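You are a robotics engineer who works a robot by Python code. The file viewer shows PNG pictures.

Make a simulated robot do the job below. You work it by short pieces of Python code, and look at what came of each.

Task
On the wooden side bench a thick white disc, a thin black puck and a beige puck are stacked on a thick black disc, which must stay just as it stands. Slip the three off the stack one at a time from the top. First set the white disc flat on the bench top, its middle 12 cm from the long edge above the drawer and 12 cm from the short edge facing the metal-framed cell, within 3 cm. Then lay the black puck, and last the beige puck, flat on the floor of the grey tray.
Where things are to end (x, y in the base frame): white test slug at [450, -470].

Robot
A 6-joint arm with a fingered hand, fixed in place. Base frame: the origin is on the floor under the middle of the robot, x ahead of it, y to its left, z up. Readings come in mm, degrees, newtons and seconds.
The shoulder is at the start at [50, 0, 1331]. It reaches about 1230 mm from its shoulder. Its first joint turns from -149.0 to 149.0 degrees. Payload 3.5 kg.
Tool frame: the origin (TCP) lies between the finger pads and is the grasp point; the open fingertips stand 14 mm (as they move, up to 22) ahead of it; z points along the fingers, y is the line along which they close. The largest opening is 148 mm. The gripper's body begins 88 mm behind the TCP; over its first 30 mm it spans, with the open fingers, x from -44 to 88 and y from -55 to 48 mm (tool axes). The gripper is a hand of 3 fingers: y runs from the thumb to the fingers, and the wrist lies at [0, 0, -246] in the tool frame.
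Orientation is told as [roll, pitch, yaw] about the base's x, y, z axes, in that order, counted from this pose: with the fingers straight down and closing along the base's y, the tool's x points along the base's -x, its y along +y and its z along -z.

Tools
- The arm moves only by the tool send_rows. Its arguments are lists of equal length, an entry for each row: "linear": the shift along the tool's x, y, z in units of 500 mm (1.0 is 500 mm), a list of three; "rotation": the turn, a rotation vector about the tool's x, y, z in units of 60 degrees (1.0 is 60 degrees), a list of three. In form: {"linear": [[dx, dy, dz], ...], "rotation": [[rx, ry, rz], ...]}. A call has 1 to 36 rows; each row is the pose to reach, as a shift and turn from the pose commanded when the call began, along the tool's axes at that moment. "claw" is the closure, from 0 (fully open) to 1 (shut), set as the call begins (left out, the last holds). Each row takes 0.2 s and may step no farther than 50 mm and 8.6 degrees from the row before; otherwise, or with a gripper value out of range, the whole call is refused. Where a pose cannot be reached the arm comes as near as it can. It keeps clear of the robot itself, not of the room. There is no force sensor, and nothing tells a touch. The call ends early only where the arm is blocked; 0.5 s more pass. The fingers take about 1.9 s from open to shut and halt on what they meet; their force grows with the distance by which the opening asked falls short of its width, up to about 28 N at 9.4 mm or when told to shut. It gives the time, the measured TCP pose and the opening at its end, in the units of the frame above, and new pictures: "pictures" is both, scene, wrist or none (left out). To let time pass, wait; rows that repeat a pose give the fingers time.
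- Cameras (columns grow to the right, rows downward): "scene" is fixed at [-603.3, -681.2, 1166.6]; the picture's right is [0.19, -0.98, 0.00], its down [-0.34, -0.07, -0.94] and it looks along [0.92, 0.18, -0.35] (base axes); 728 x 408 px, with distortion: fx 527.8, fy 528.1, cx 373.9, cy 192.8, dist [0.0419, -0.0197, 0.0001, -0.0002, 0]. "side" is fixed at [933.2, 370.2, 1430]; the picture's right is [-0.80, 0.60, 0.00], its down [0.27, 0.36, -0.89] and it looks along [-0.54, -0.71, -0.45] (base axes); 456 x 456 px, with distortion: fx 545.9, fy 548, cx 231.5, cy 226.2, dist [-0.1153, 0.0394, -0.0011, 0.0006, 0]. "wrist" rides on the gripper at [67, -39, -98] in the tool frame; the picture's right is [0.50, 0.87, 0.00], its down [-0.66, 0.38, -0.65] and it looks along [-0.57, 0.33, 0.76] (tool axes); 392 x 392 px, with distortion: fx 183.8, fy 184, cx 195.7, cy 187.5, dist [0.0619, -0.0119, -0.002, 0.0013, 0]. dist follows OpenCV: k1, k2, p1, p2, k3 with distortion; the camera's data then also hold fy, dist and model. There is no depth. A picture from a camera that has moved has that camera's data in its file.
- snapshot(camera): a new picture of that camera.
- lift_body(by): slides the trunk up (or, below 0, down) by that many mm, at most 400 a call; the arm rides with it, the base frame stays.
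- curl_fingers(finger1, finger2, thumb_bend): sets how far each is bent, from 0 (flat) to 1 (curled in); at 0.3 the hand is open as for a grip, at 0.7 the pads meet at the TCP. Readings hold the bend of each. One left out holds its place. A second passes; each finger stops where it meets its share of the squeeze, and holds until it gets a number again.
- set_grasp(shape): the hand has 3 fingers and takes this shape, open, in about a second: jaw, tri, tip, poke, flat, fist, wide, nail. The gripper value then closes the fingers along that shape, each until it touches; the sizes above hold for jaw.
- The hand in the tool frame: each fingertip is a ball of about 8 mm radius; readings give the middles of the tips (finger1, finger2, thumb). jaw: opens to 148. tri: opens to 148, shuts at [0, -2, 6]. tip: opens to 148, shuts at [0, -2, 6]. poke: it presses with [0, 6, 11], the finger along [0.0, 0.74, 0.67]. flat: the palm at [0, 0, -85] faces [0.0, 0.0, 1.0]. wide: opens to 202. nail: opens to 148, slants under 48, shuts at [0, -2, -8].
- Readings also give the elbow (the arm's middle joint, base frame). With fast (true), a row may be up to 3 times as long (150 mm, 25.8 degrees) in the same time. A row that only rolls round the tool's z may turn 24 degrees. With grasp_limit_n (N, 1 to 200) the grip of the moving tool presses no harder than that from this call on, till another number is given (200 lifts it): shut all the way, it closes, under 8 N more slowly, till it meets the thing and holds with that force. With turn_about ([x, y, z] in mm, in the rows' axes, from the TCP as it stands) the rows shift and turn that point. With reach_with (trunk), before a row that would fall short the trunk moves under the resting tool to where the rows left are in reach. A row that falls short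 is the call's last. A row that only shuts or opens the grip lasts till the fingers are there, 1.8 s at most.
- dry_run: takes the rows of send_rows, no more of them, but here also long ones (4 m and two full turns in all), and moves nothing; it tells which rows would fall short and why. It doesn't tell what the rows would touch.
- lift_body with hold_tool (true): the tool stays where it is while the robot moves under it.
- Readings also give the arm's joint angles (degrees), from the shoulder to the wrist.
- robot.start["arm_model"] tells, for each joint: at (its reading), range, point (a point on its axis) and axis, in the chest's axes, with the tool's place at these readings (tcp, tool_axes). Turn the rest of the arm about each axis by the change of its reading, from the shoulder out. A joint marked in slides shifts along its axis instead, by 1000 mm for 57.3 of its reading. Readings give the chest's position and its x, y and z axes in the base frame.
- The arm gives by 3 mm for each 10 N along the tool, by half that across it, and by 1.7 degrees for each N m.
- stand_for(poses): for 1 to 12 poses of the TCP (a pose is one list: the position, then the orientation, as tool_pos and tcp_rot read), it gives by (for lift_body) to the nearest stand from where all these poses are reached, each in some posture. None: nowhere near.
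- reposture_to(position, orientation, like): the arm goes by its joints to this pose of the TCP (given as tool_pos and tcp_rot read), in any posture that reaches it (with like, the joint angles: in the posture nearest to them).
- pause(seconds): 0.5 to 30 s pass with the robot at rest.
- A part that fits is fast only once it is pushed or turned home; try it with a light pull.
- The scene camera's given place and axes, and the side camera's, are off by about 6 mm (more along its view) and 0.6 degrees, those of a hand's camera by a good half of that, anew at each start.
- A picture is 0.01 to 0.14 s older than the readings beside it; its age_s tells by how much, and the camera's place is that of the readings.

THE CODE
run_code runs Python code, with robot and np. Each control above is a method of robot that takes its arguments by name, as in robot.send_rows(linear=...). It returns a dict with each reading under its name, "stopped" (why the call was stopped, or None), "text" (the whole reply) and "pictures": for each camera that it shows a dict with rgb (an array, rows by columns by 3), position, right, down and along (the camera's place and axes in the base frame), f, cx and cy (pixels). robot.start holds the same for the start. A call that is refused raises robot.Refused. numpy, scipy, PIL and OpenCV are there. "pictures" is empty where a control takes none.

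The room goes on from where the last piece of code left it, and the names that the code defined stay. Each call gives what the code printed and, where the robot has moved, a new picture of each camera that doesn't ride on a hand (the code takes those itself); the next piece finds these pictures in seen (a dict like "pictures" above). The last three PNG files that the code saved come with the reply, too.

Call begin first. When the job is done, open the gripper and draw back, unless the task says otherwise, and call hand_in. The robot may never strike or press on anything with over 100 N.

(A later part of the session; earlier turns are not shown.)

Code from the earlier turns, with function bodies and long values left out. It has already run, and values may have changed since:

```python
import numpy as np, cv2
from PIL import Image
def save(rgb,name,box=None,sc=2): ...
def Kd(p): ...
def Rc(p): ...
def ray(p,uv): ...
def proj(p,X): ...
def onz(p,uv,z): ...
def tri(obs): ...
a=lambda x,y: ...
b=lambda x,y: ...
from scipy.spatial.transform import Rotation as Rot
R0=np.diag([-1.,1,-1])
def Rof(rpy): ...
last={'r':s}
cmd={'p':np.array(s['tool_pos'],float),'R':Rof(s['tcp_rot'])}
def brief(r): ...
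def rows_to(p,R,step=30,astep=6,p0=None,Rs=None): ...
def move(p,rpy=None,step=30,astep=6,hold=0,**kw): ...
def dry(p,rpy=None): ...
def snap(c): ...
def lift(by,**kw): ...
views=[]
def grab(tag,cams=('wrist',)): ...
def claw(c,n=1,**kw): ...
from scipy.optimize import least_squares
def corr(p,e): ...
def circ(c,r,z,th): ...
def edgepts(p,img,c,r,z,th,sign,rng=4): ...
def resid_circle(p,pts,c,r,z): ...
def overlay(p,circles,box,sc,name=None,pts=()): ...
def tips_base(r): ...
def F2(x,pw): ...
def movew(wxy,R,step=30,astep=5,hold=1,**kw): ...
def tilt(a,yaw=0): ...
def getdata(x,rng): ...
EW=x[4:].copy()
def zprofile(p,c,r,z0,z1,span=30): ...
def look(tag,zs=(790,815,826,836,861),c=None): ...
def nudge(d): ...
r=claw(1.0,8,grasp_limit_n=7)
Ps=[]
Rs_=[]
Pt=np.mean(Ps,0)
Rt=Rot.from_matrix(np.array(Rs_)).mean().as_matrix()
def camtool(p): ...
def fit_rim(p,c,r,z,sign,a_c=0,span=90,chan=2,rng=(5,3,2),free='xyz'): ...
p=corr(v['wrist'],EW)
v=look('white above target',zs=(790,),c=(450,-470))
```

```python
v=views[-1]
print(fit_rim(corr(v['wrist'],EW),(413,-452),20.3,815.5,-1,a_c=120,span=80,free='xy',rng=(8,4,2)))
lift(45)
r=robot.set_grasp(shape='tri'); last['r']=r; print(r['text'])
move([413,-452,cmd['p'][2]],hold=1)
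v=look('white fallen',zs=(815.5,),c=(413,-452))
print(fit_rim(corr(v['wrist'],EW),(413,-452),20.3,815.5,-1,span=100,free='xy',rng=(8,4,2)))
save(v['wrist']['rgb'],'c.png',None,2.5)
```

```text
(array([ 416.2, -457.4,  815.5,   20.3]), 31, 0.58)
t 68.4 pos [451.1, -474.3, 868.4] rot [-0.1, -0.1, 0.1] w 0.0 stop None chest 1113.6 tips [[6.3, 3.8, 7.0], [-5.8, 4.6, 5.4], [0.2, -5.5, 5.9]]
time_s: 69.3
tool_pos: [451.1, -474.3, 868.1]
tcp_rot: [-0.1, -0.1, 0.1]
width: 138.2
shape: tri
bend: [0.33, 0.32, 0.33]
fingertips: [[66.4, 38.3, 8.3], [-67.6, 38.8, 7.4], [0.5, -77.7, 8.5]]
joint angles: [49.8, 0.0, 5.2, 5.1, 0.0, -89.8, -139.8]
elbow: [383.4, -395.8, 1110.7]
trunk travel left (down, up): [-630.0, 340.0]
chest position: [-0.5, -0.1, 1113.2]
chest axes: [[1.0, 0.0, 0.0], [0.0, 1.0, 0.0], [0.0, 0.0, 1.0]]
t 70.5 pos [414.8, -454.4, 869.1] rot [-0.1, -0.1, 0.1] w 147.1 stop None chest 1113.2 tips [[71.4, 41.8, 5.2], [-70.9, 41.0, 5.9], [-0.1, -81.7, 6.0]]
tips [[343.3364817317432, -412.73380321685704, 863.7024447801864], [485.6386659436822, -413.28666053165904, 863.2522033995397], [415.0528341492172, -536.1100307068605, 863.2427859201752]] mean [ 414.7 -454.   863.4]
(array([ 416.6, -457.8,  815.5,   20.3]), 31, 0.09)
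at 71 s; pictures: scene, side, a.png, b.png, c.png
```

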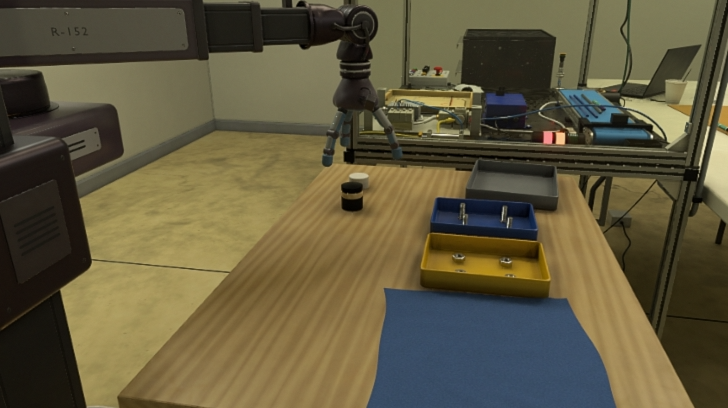

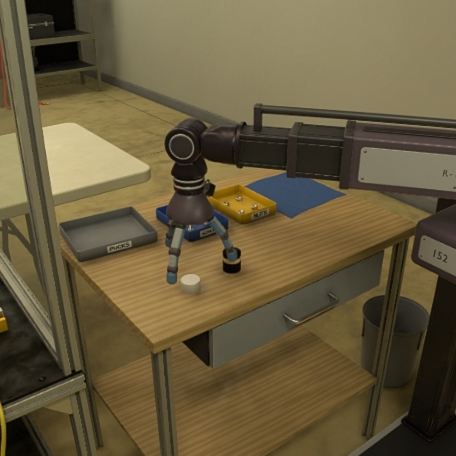

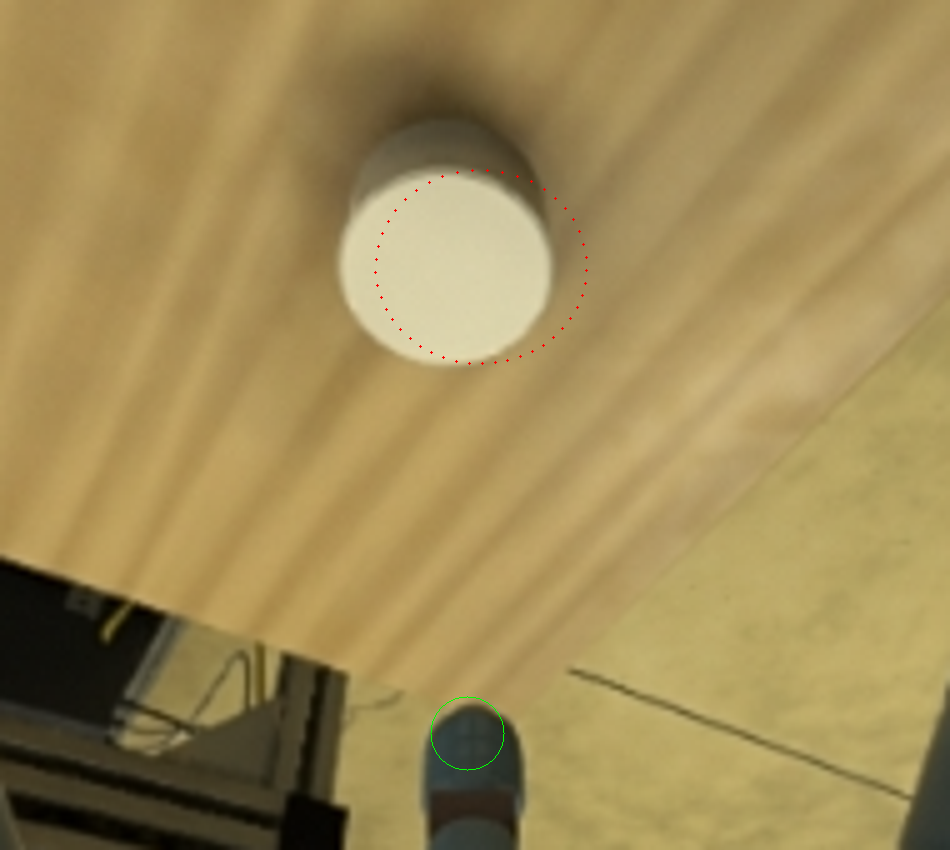

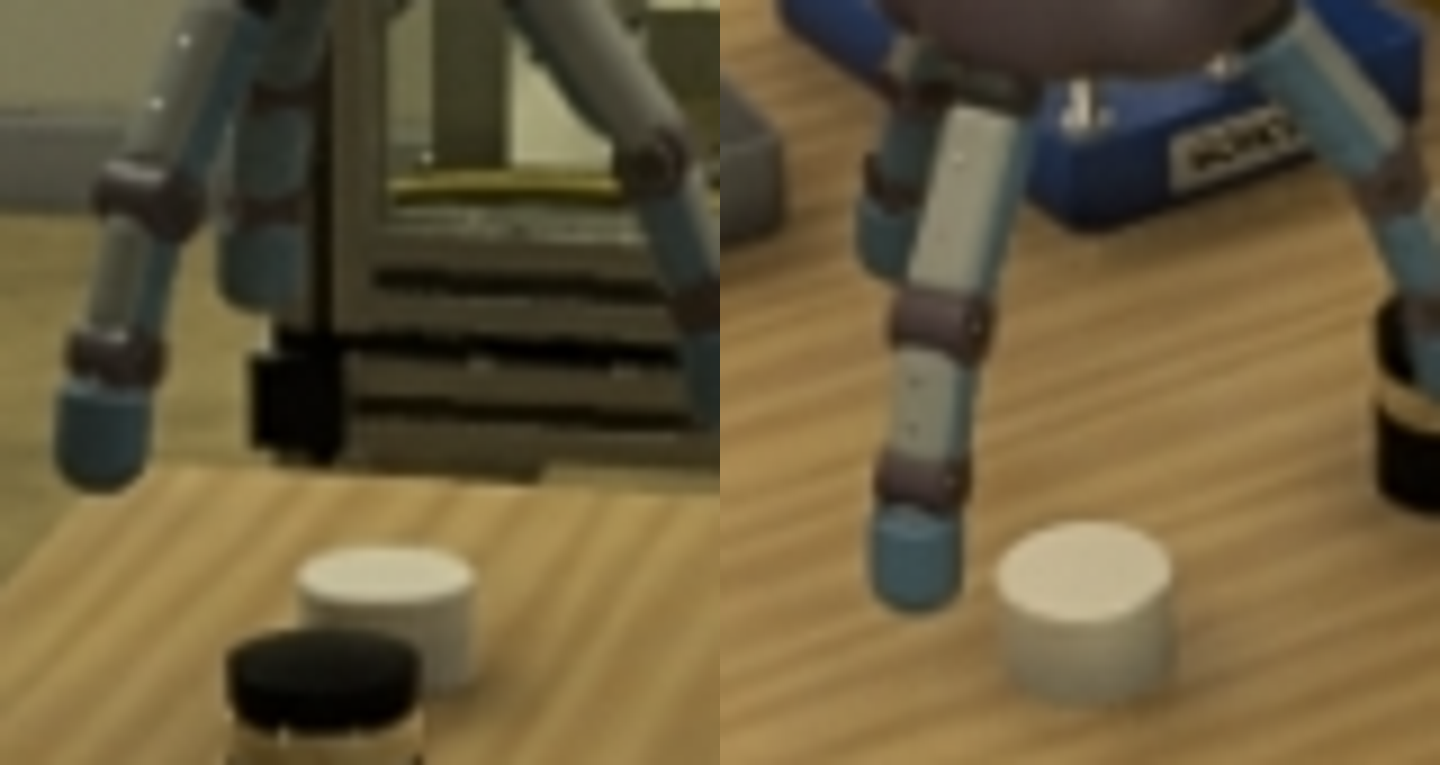

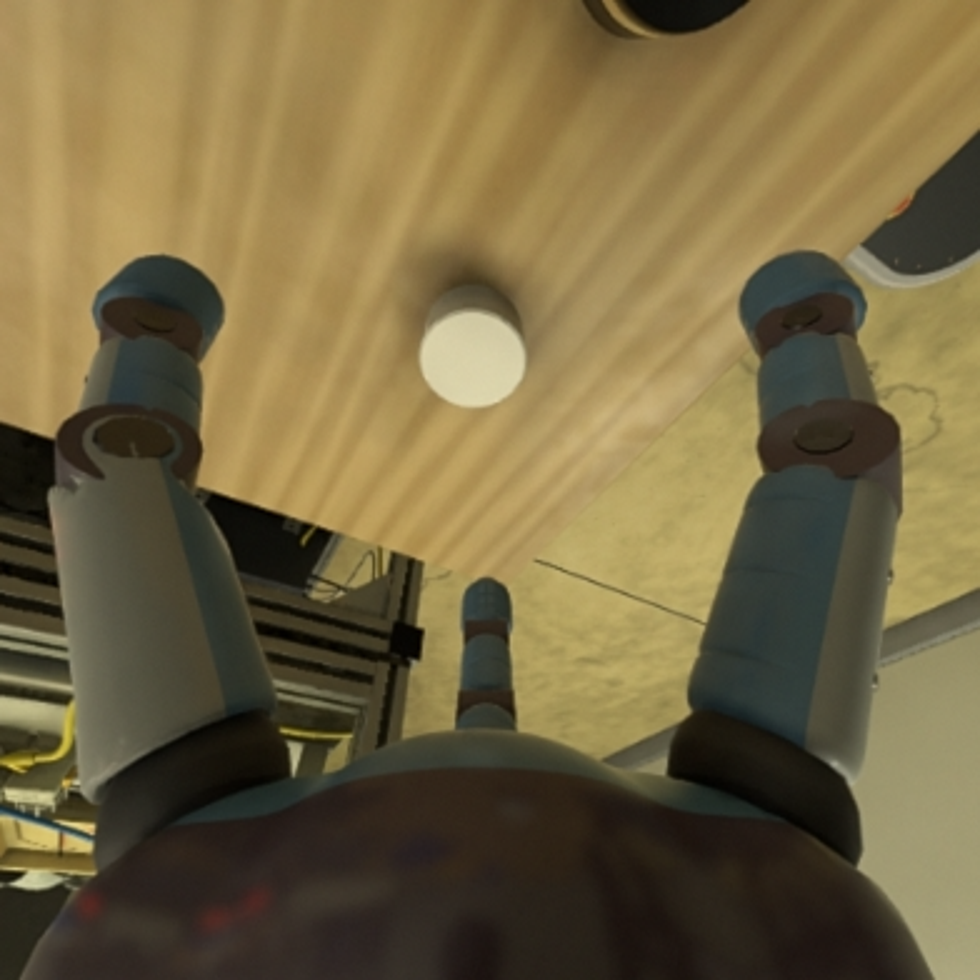

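```python
claw(0.58,4,grasp_limit_n=200)
d=np.array([416.5,-457.7])-np.array([414.8,-454.2])-np.array([0.8,1.5])
nudge(d)
lift(-40)
lift(809-cmd['p'][2])
def rel(z,sign=-1,span=100,c=(0,1),free='xy',chan=2,a_c=0,rng=(5,3,2),r=20.3):
    p=snap('wrist'); return fit_rim(camtool(p),c,r,z,sign,span=span,free=free,chan=chan,a_c=a_c,rng=rng)
print(cmd['p'],rel(815.5-cmd['p'][2]))
claw(0.66,3)
v=look('white re pre',zs=(815.5,),c=(416.5,-457.7))
print(rel(815.5-cmd['p'][2]),rel(815.5-cmd['p'][2],free='xyz'))
```

```text
t 73.1 pos [414.8, -454.4, 869.2] rot [-0.1, -0.1, 0.1] w 62.2 stop None chest 1113.2 tips [[33.7, 18.6, 4.4], [-33.6, 19.0, 5.7], [-0.1, -38.1, 6.6]]
t 73.8 pos [415.9, -458.2, 868.0] rot [-0.1, -0.1, 0.1] w 62.2 stop None chest 1113.2 tips [[33.7, 18.6, 4.4], [-33.6, 19.0, 5.7], [-0.1, -38.1, 6.6]]
t 74.8 pos [415.5, -457.6, 827.8] rot [-0.1, -0.1, 0.1] w 62.2 stop None chest 1073.6 tips [[33.7, 18.6, 4.4], [-33.6, 19.0, 5.7], [-0.1, -38.1, 6.6]]
t 75.6 pos [416.3, -457.1, 809.7] rot [-0.1, -0.1, 0.1] w 62.2 stop None chest 1055.3 tips [[33.7, 18.6, 4.4], [-33.6, 19.0, 5.7], [-0.1, -38.1, 6.6]]
[ 413.9 -457.   809. ] (array([-0.5, -0.2,  6.5, 20.3]), 31, 0.22)
t 76.8 pos [416.4, -457.1, 810.1] rot [-0.1, -0.1, 0.1] w 49.9 stop None chest 1055.7 tips [[28.7, 16.8, 6.6], [-29.4, 16.1, 6.2], [0.8, -32.4, 5.8]]
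tips [[387.6823563656743, -440.36164097913627, 803.4206077087401], [445.7826996311237, -440.9595385151094, 803.9232317963257], [415.66659283554856, -489.5114029582178, 804.3551699580263]] mean [ 416.4 -456.9  803.9]
(array([-0.3, -0. ,  6.5, 20.3]), 31, 0.2) (array([ 0.5,  0.4,  5.7, 20.3]), 31, 0.18)
at 77 s; pictures: scene, side, a.png, b.png
```

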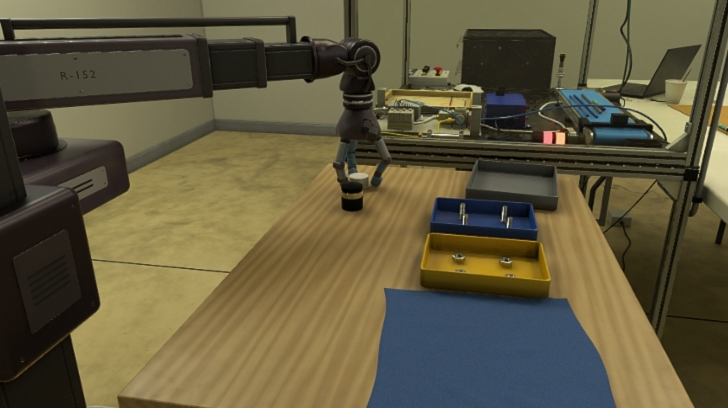

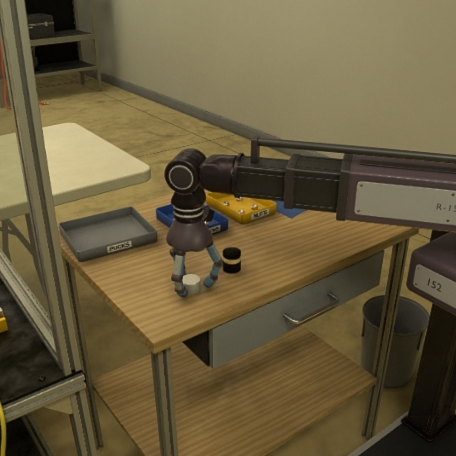

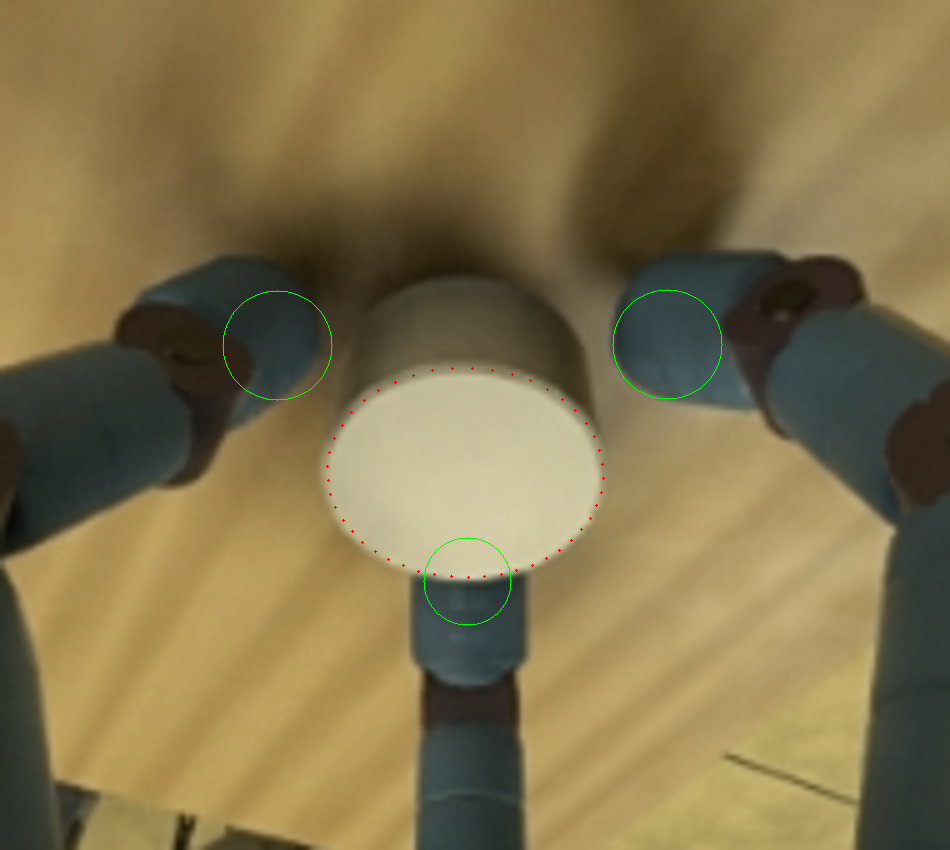

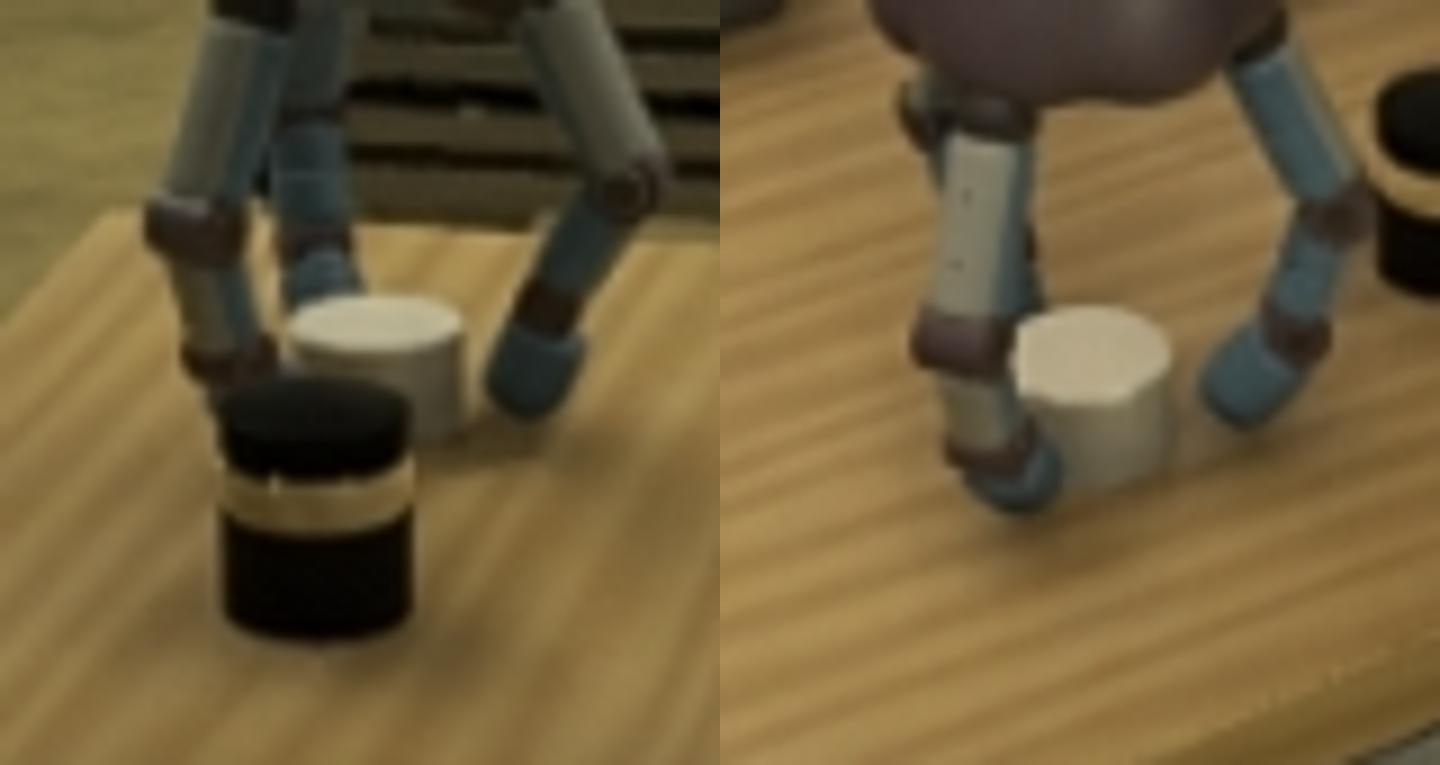

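```python
def crop(p,box=(130,120,260,240),sc=4): 
    return np.array(Image.fromarray(np.asarray(p['rgb']).astype(np.uint8)).crop(box).resize(((box[2]-box[0])*sc,(box[3]-box[1])*sc),Image.BICUBIC))
def sheet(ims,name,n=3):
    ims=list(ims)
    while len(ims)%n: ims.append(np.zeros_like(ims[0]))
    Image.fromarray(np.vstack([np.hstack(ims[i:i+n]) for i in range(0,len(ims),n)])).save(name)
ims=[]
for c in (0.71,0.735,0.76,0.785):
    r=claw(c,5); p=snap('wrist'); ims.append(crop(p))
    print(c,r['bend'],fit_rim(camtool(p),(0,1),20.3,6.0,-1,span=100,free='xy'))
for i in range(2):
    r=robot.pause(seconds=2); brief(r); p=snap('wrist'); ims.append(crop(p))
    print(r['bend'],fit_rim(camtool(p),(0,1),20.3,6.0,-1,span=100,free='xy'))
sheet(ims,'a.png')
```

```text
t 78.4 pos [416.4, -457.1, 810.1] rot [-0.1, -0.1, 0.1] w 43.3 stop None chest 1055.7 tips [[24.9, 15.0, 5.3], [-26.0, 15.5, 6.3], [-0.8, -29.7, 6.7]]
0.71 [0.58, 0.58, 0.58] (array([-1.6,  0.1,  6. , 20.3]), 31, 0.2)
t 80.1 pos [416.4, -457.1, 810.1] rot [-0.1, -0.1, 0.1] w 40.9 stop None chest 1055.7 tips [[21.9, 13.8, 5.1], [-22.9, 11.8, 5.6], [0.2, -26.9, 5.2]]
0.735 [0.61, 0.61, 0.59] (array([ 0.6, -0.3,  6. , 20.3]), 31, 0.19)
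t 81.3 pos [416.4, -457.1, 810.1] rot [-0.1, -0.1, 0.1] w 39.5 stop None chest 1055.7 tips [[20.6, 11.7, 5.4], [-22.3, 12.8, 4.9], [0.2, -26.9, 5.2]]
0.76 [0.61, 0.61, 0.59] (array([ 0.7, -0. ,  6. , 20.3]), 31, 0.21)
t 82.5 pos [416.4, -457.1, 810.1] rot [-0.1, -0.1, 0.1] w 39.4 stop None chest 1055.7 tips [[20.6, 11.7, 5.4], [-22.3, 12.8, 4.9], [0.3, -26.0, 5.7]]
0.785 [0.62, 0.61, 0.59] (array([ 1. ,  0.1,  6. , 20.3]), 31, 0.26)
t 84.5 pos [416.4, -457.1, 810.1] rot [-0.1, -0.1, 0.1] w 39.4 stop None chest 1055.7 tips [[20.6, 11.7, 5.4], [-22.3, 12.8, 4.9], [0.3, -26.0, 5.7]]
[0.62, 0.61, 0.59] (array([ 1. ,  0.2,  6. , 20.3]), 31, 0.26)
t 86.5 pos [416.4, -457.1, 810.1] rot [-0.1, -0.1, 0.1] w 39.4 stop None chest 1055.7 tips [[20.6, 11.7, 5.4], [-21.7, 12.3, 4.9], [0.3, -26.0, 5.7]]
[0.62, 0.61, 0.59] (array([ 1.1,  0.1,  6. , 20.3]), 31, 0.27)
at 87 s; pictures: scene, side, a.png
```

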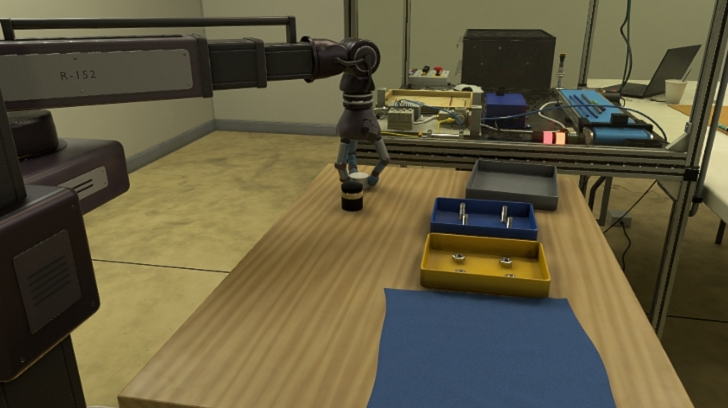

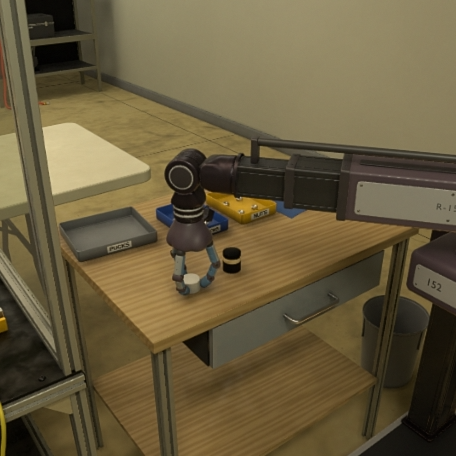

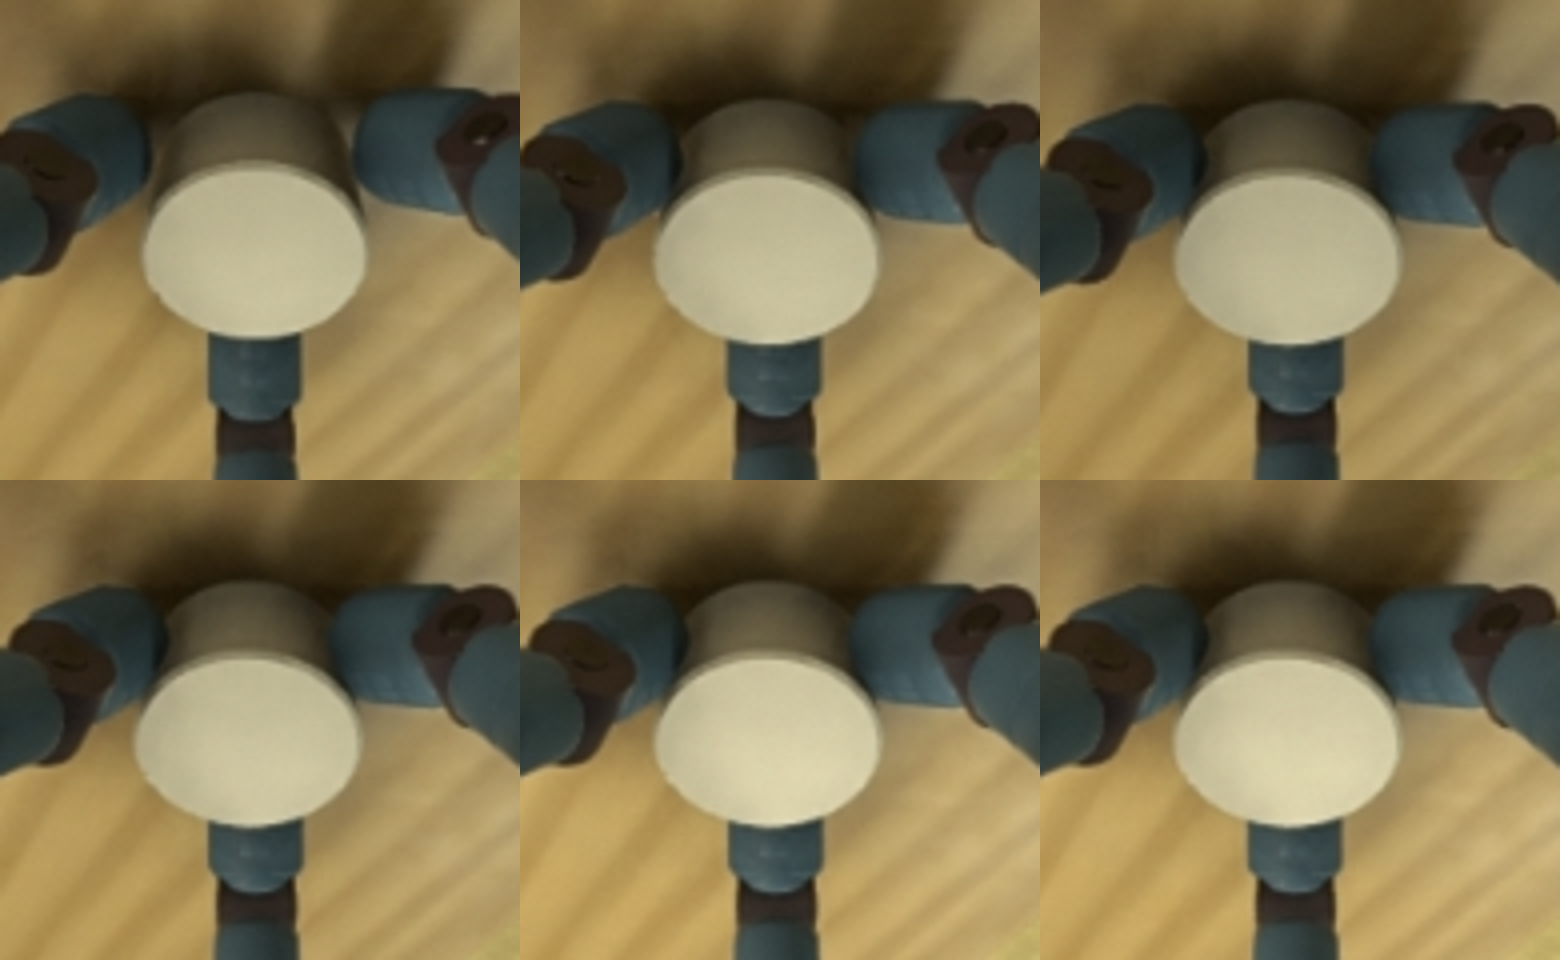

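```python
ims=[]
def chk(z=6.0,**kw):
    p=snap('wrist'); ims.append(crop(p))
    print('   ',last['r']['bend'],fit_rim(camtool(p),(0,1),20.3,z,-1,span=100,free='xy'),fit_rim(camtool(p),(0,1),20.3,z,-1,span=100,free='xyz')[0])
lift(4); chk()
z=cmd['p'][2]
move([447,-470,z],step=8,hold=1); chk()
move([447,-560,z],step=10,hold=1); chk()
move([400,-560,z],step=10,hold=1); chk()
move([500,-500,z],step=20,hold=1); chk()
move([447,-470,z],step=20,hold=1); chk()
sheet(ims,'a.png')
```

```text
t 87.2 pos [416.0, -457.8, 811.9] rot [-0.1, -0.1, 0.1] w 39.4 stop None chest 1058.6 tips [[20.6, 11.7, 5.4], [-21.7, 12.3, 4.9], [0.3, -26.0, 5.7]]
    [0.62, 0.61, 0.59] (array([ 1.1,  0.1,  6. , 20.3]), 31, 0.28) [ 0.2 -0.4  6.9 20.3]
t 88.5 pos [448.6, -472.0, 812.7] rot [-0.1, 0.0, 0.1] w 39.4 stop None chest 1058.5 tips [[20.6, 11.7, 5.4], [-21.7, 12.3, 4.9], [0.3, -26.0, 5.7]]
    [0.62, 0.61, 0.59] (array([ 1.1,  0.1,  6. , 20.3]), 31, 0.27) [ 0.2 -0.4  6.9 20.3]
t 90.8 pos [449.3, -560.0, 812.6] rot [-0.1, -0.1, 0.1] w 39.4 stop None chest 1058.5 tips [[20.6, 11.7, 5.4], [-21.7, 12.3, 4.9], [0.3, -26.0, 5.7]]
    [0.62, 0.61, 0.59] (array([ 1.1,  0.1,  6. , 20.3]), 31, 0.3) [-0.3 -0.7  7.4 20.3]
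t 92.2 pos [401.9, -561.2, 813.8] rot [-0.1, -0.1, 0.1] w 39.4 stop None chest 1058.5 tips [[20.6, 11.7, 5.4], [-21.7, 12.3, 4.9], [0.3, -26.0, 5.7]]
    [0.62, 0.61, 0.59] (array([ 1.1,  0. ,  6. , 20.3]), 31, 0.25) [ 0.2 -0.4  6.9 20.3]
t 93.8 pos [501.9, -499.6, 813.3] rot [-0.2, 0.0, 0.1] w 39.4 stop None chest 1058.5 tips [[20.6, 11.7, 5.4], [-21.7, 12.3, 4.9], [0.3, -26.0, 5.7]]
    [0.62, 0.61, 0.59] (array([ 1.3,  0.1,  6. , 20.3]), 31, 0.21) [ 0.5 -0.3  6.8 20.3]
t 95.0 pos [448.5, -471.0, 812.0] rot [-0.2, -0.4, 0.1] w 39.4 stop None chest 1058.5 tips [[20.6, 11.7, 5.4], [-21.7, 12.3, 4.9], [0.3, -26.0, 5.7]]
    [0.62, 0.61, 0.59] (array([ 1.3,  0.1,  6. , 20.3]), 31, 0.2) [ 0.8 -0.2  6.5 20.3]
at 95 s; pictures: scene, side, a.png
```

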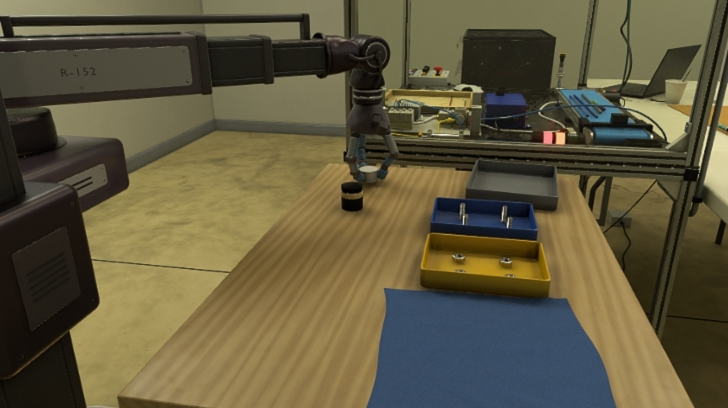

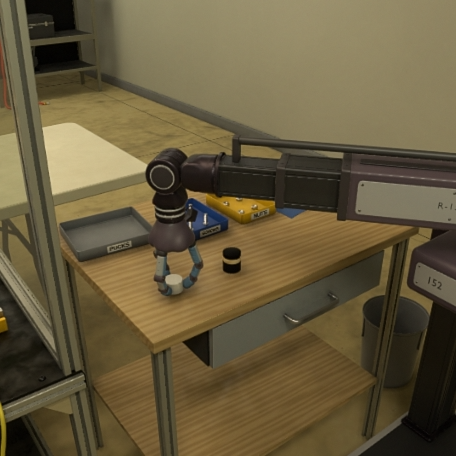

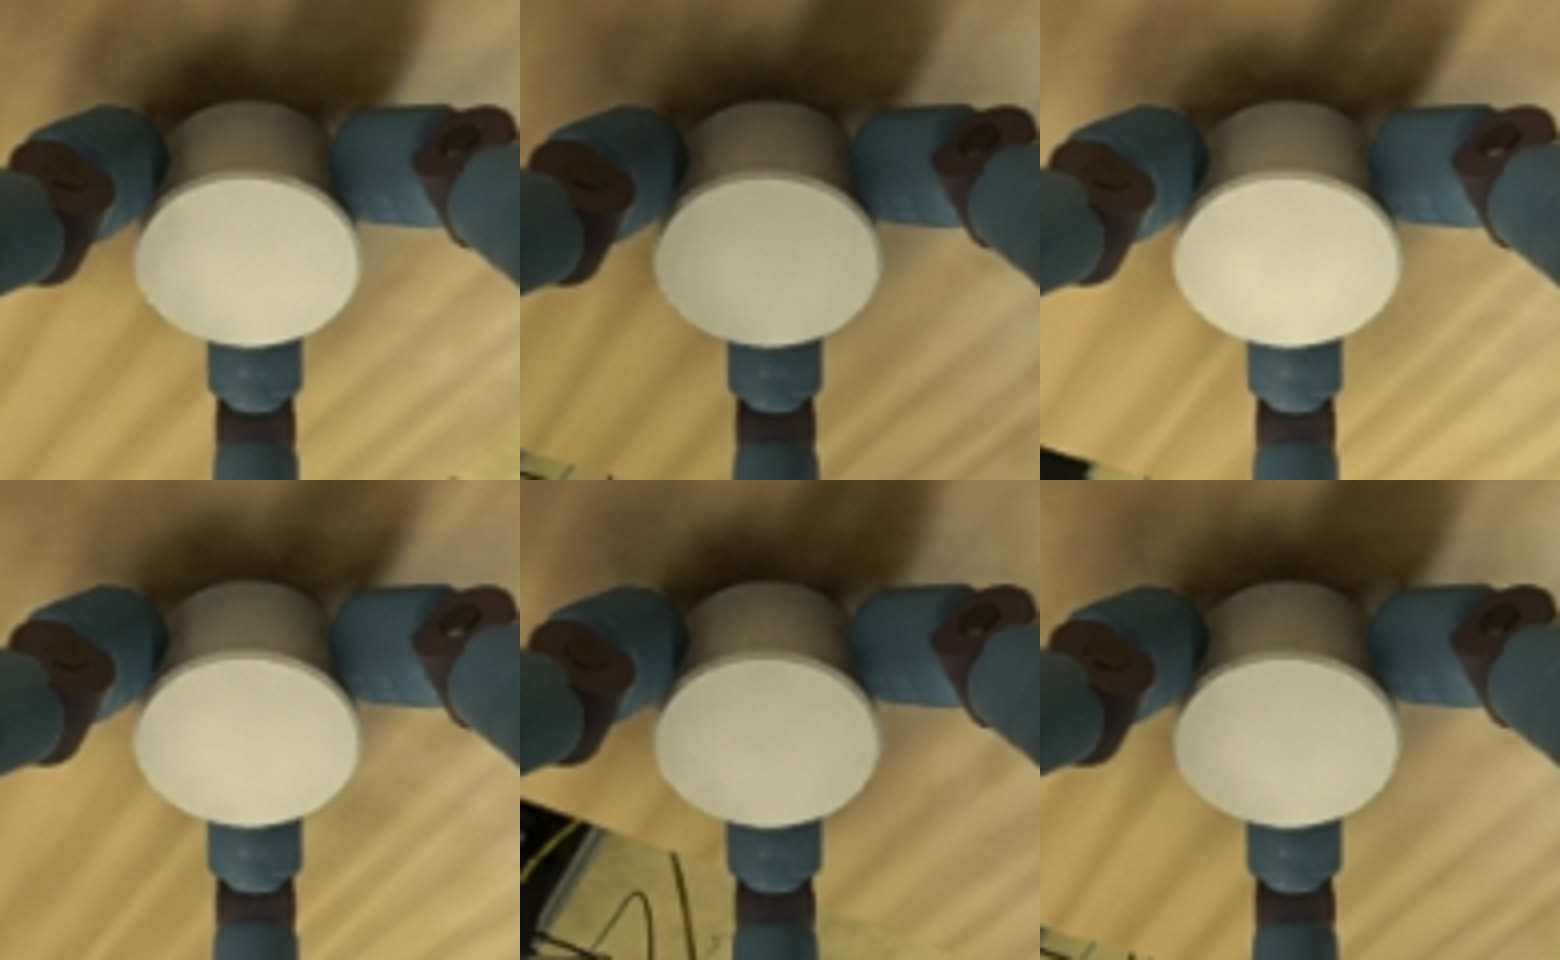

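```python
move([447.5,-469,cmd['p'][2]],step=8,hold=2)
ims=[]
lift(-4.2); chk()
claw(0.72,4); chk()
claw(0.64,4); chk()
claw(0.55,3)
lift(60)
v=look('white placed',zs=(815.2,),c=(450,-470))
print(fit_rim(corr(v['wrist'],EW),(450,-470),20.3,815.5,-1,span=100,free='xy',rng=(6,4,2)))
sheet(ims,'c.png')
```

```text
t 95.6 pos [448.3, -470.2, 812.2] rot [-0.1, -0.3, 0.1] w 39.4 stop None chest 1058.5 tips [[20.6, 11.7, 5.4], [-21.7, 12.3, 4.9], [0.3, -26.0, 5.7]]
t 96.3 pos [450.2, -470.0, 808.6] rot [-0.1, -0.3, 0.1] w 39.4 stop None chest 1054.7 tips [[20.6, 11.7, 5.4], [-21.7, 12.3, 4.9], [0.3, -26.0, 5.7]]
    [0.62, 0.61, 0.59] (array([ 1.3,  0.1,  6. , 20.3]), 31, 0.22) [ 0.4 -0.4  6.9 20.3]
t 97.7 pos [450.2, -470.0, 808.7] rot [-0.1, -0.3, 0.1] w 42.1 stop None chest 1054.8 tips [[21.2, 13.4, 5.4], [-24.1, 13.9, 4.4], [0.5, -27.8, 5.4]]
    [0.61, 0.6, 0.58] (array([ 0.9, -0.1,  6. , 20.3]), 31, 0.21) [-0.1 -0.6  7.  20.3]
t 99.5 pos [450.2, -470.0, 808.7] rot [-0.1, -0.3, 0.1] w 54.9 stop None chest 1054.8 tips [[30.2, 16.5, 5.8], [-29.8, 16.9, 4.9], [-0.3, -33.9, 4.9]]
    [0.56, 0.56, 0.55] (array([ 0.5, -0.3,  6. , 20.3]), 31, 0.19) [ 0.2 -0.4  6.3 20.3]
t 100.5 pos [450.2, -470.0, 808.7] rot [-0.1, -0.3, 0.1] w 68.0 stop None chest 1054.8 tips [[36.0, 20.7, 6.0], [-36.2, 21.3, 4.9], [0.2, -41.0, 4.7]]
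t 101.7 pos [449.4, -469.8, 869.9] rot [-0.1, -0.3, 0.1] w 68.0 stop None chest 1116.0 tips [[36.0, 20.7, 6.0], [-36.2, 21.3, 4.9], [0.2, -41.0, 4.7]]
tips [[413.39604319780153, -449.1733108089456, 863.675468885043], [485.58813892690716, -448.44539184044174, 865.1524415371064], [449.2958099952709, -510.80838490186136, 865.2705818741763]] mean [ 449.4 -469.5  864.7]
(array([ 450.5, -471.4,  815.5,   20.3]), 31, 0.1)
at 102 s; pictures: scene, side, a.png, b.png, c.png
```

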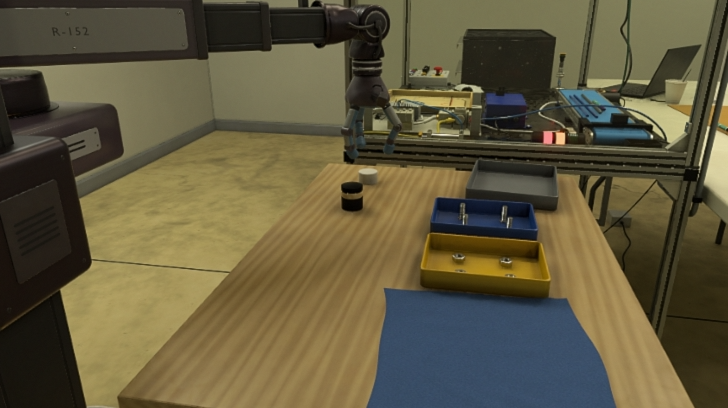

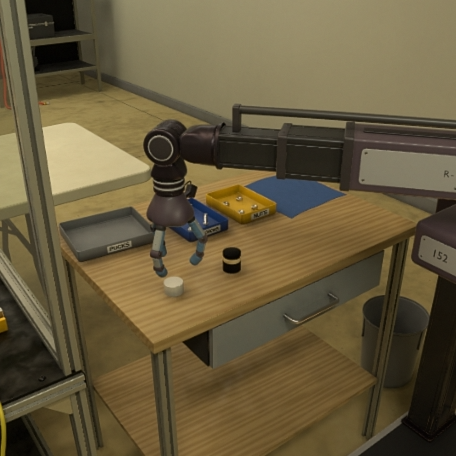

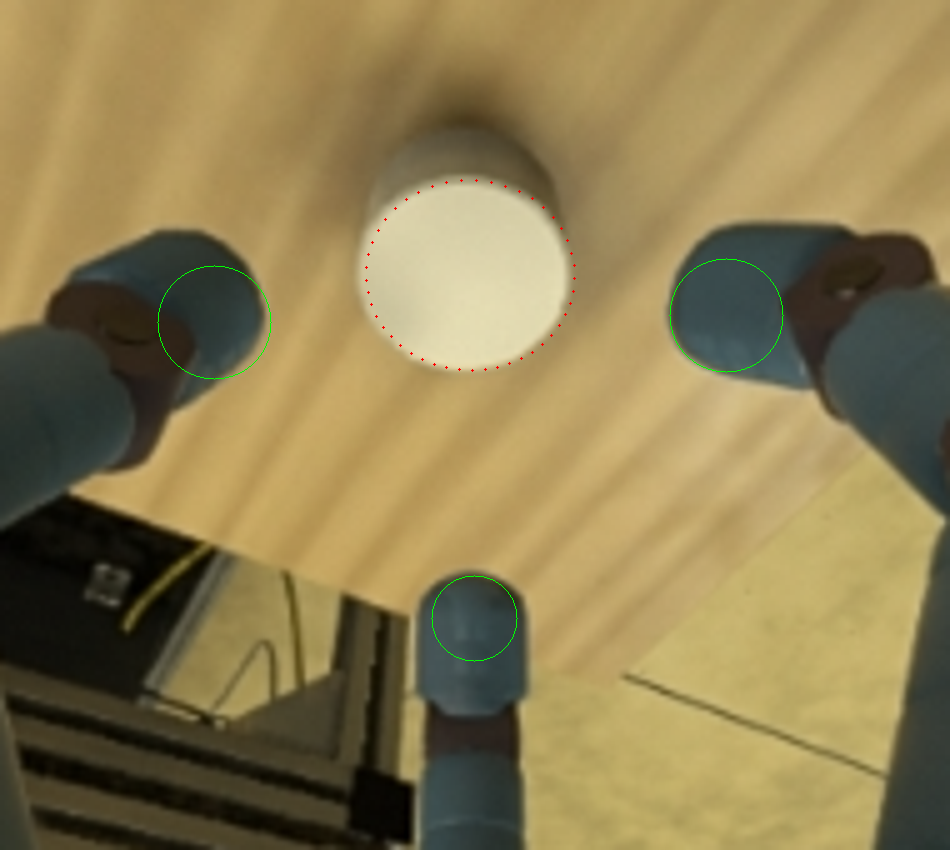

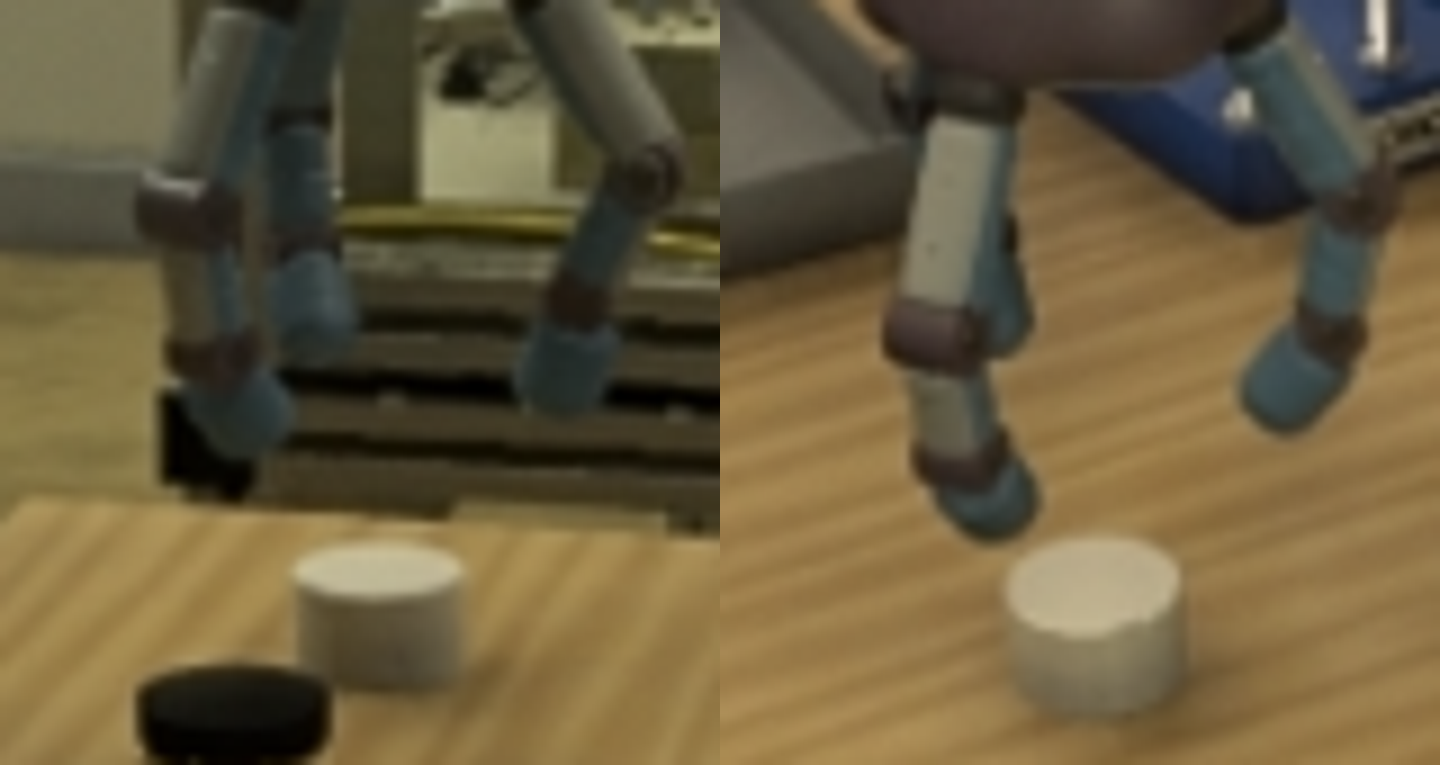

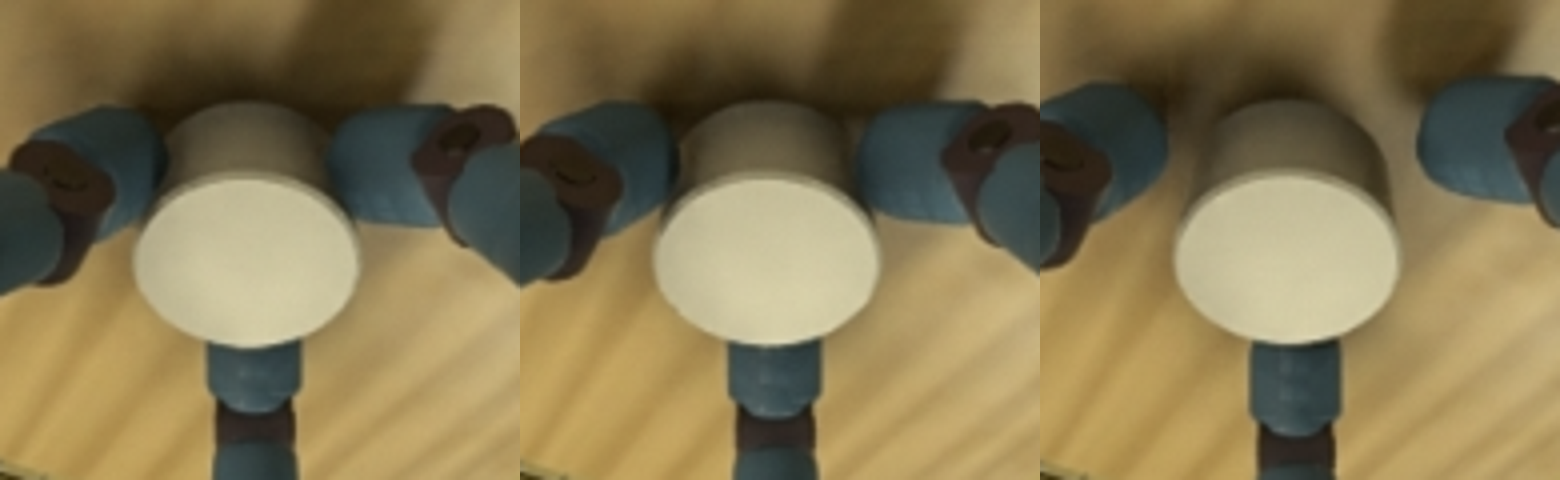

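```python
V=lambda t:corr([v for v in views if v['tag']==t][0]['wrist'],EW)
print('cell post',tri([(V('305 high'),(402/2.5,531/2.5)),(V('305 965'),(388/2.5,608/2.5)),(V('400 high'),(432/2.5,486/2.5)),(V('white fallen'),(407/2.5,640/2.5))]))
lift(60)
claw(0.2,3)
z=cmd['p'][2]
dry([450,-780,z])
move([450,-740,z],hold=1); va=grab('trayA')
move([380,-790,z],hold=1); vb=grab('trayB')
move([450,-700,z],[0,0,-120],astep=8,hold=1); vc=grab('trayC')
save(va['wrist']['rgb'],'a.png',None,2.5);save(vb['wrist']['rgb'],'b.png',None,2.5);save(vc['wrist']['rgb'],'c.png',None,2.5)
```

```text
cell post (array([ 705.6, -364.5,  770.1]), [1.6, 0.2, 1.4, 2.0])
t 103.0 pos [448.0, -470.0, 929.5] rot [-0.1, -0.3, 0.1] w 68.0 stop None chest 1174.0 tips [[36.0, 20.7, 6.0], [-36.2, 21.3, 4.9], [0.2, -41.0, 4.7]]
t 104.8 pos [447.9, -470.0, 929.5] rot [-0.1, -0.3, 0.1] w 116.3 stop None chest 1173.9 tips [[57.0, 33.8, 5.6], [-58.0, 33.9, 6.3], [0.4, -66.7, 6.2]]
every row is in reach
fingertips at the last pose, as now bent (base frame): [[394.0, -747.0, 923.0], [510.0, -748.0, 922.0], [452.0, -848.0, 922.0]]
t 107.3 pos [453.6, -740.4, 928.5] rot [0.1, -0.2, 0.1] w 116.3 stop None chest 1173.8 tips [[57.0, 33.8, 5.6], [-58.3, 33.4, 6.2], [0.4, -66.7, 6.2]]
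t 108.4 pos [381.7, -791.4, 927.4] rot [0.0, -0.2, 0.1] w 116.3 stop None chest 1173.8 tips [[57.0, 33.8, 5.6], [-58.3, 33.4, 6.2], [0.4, -66.7, 6.2]]
t 112.0 pos [452.2, -701.8, 928.7] rot [-0.3, -0.2, -119.9] w 116.3 stop None chest 1173.8 tips [[57.0, 33.8, 5.6], [-58.3, 33.4, 6.2], [0.4, -66.7, 6.2]]
at 112 s; pictures: scene, side, a.png, b.png, c.png
```

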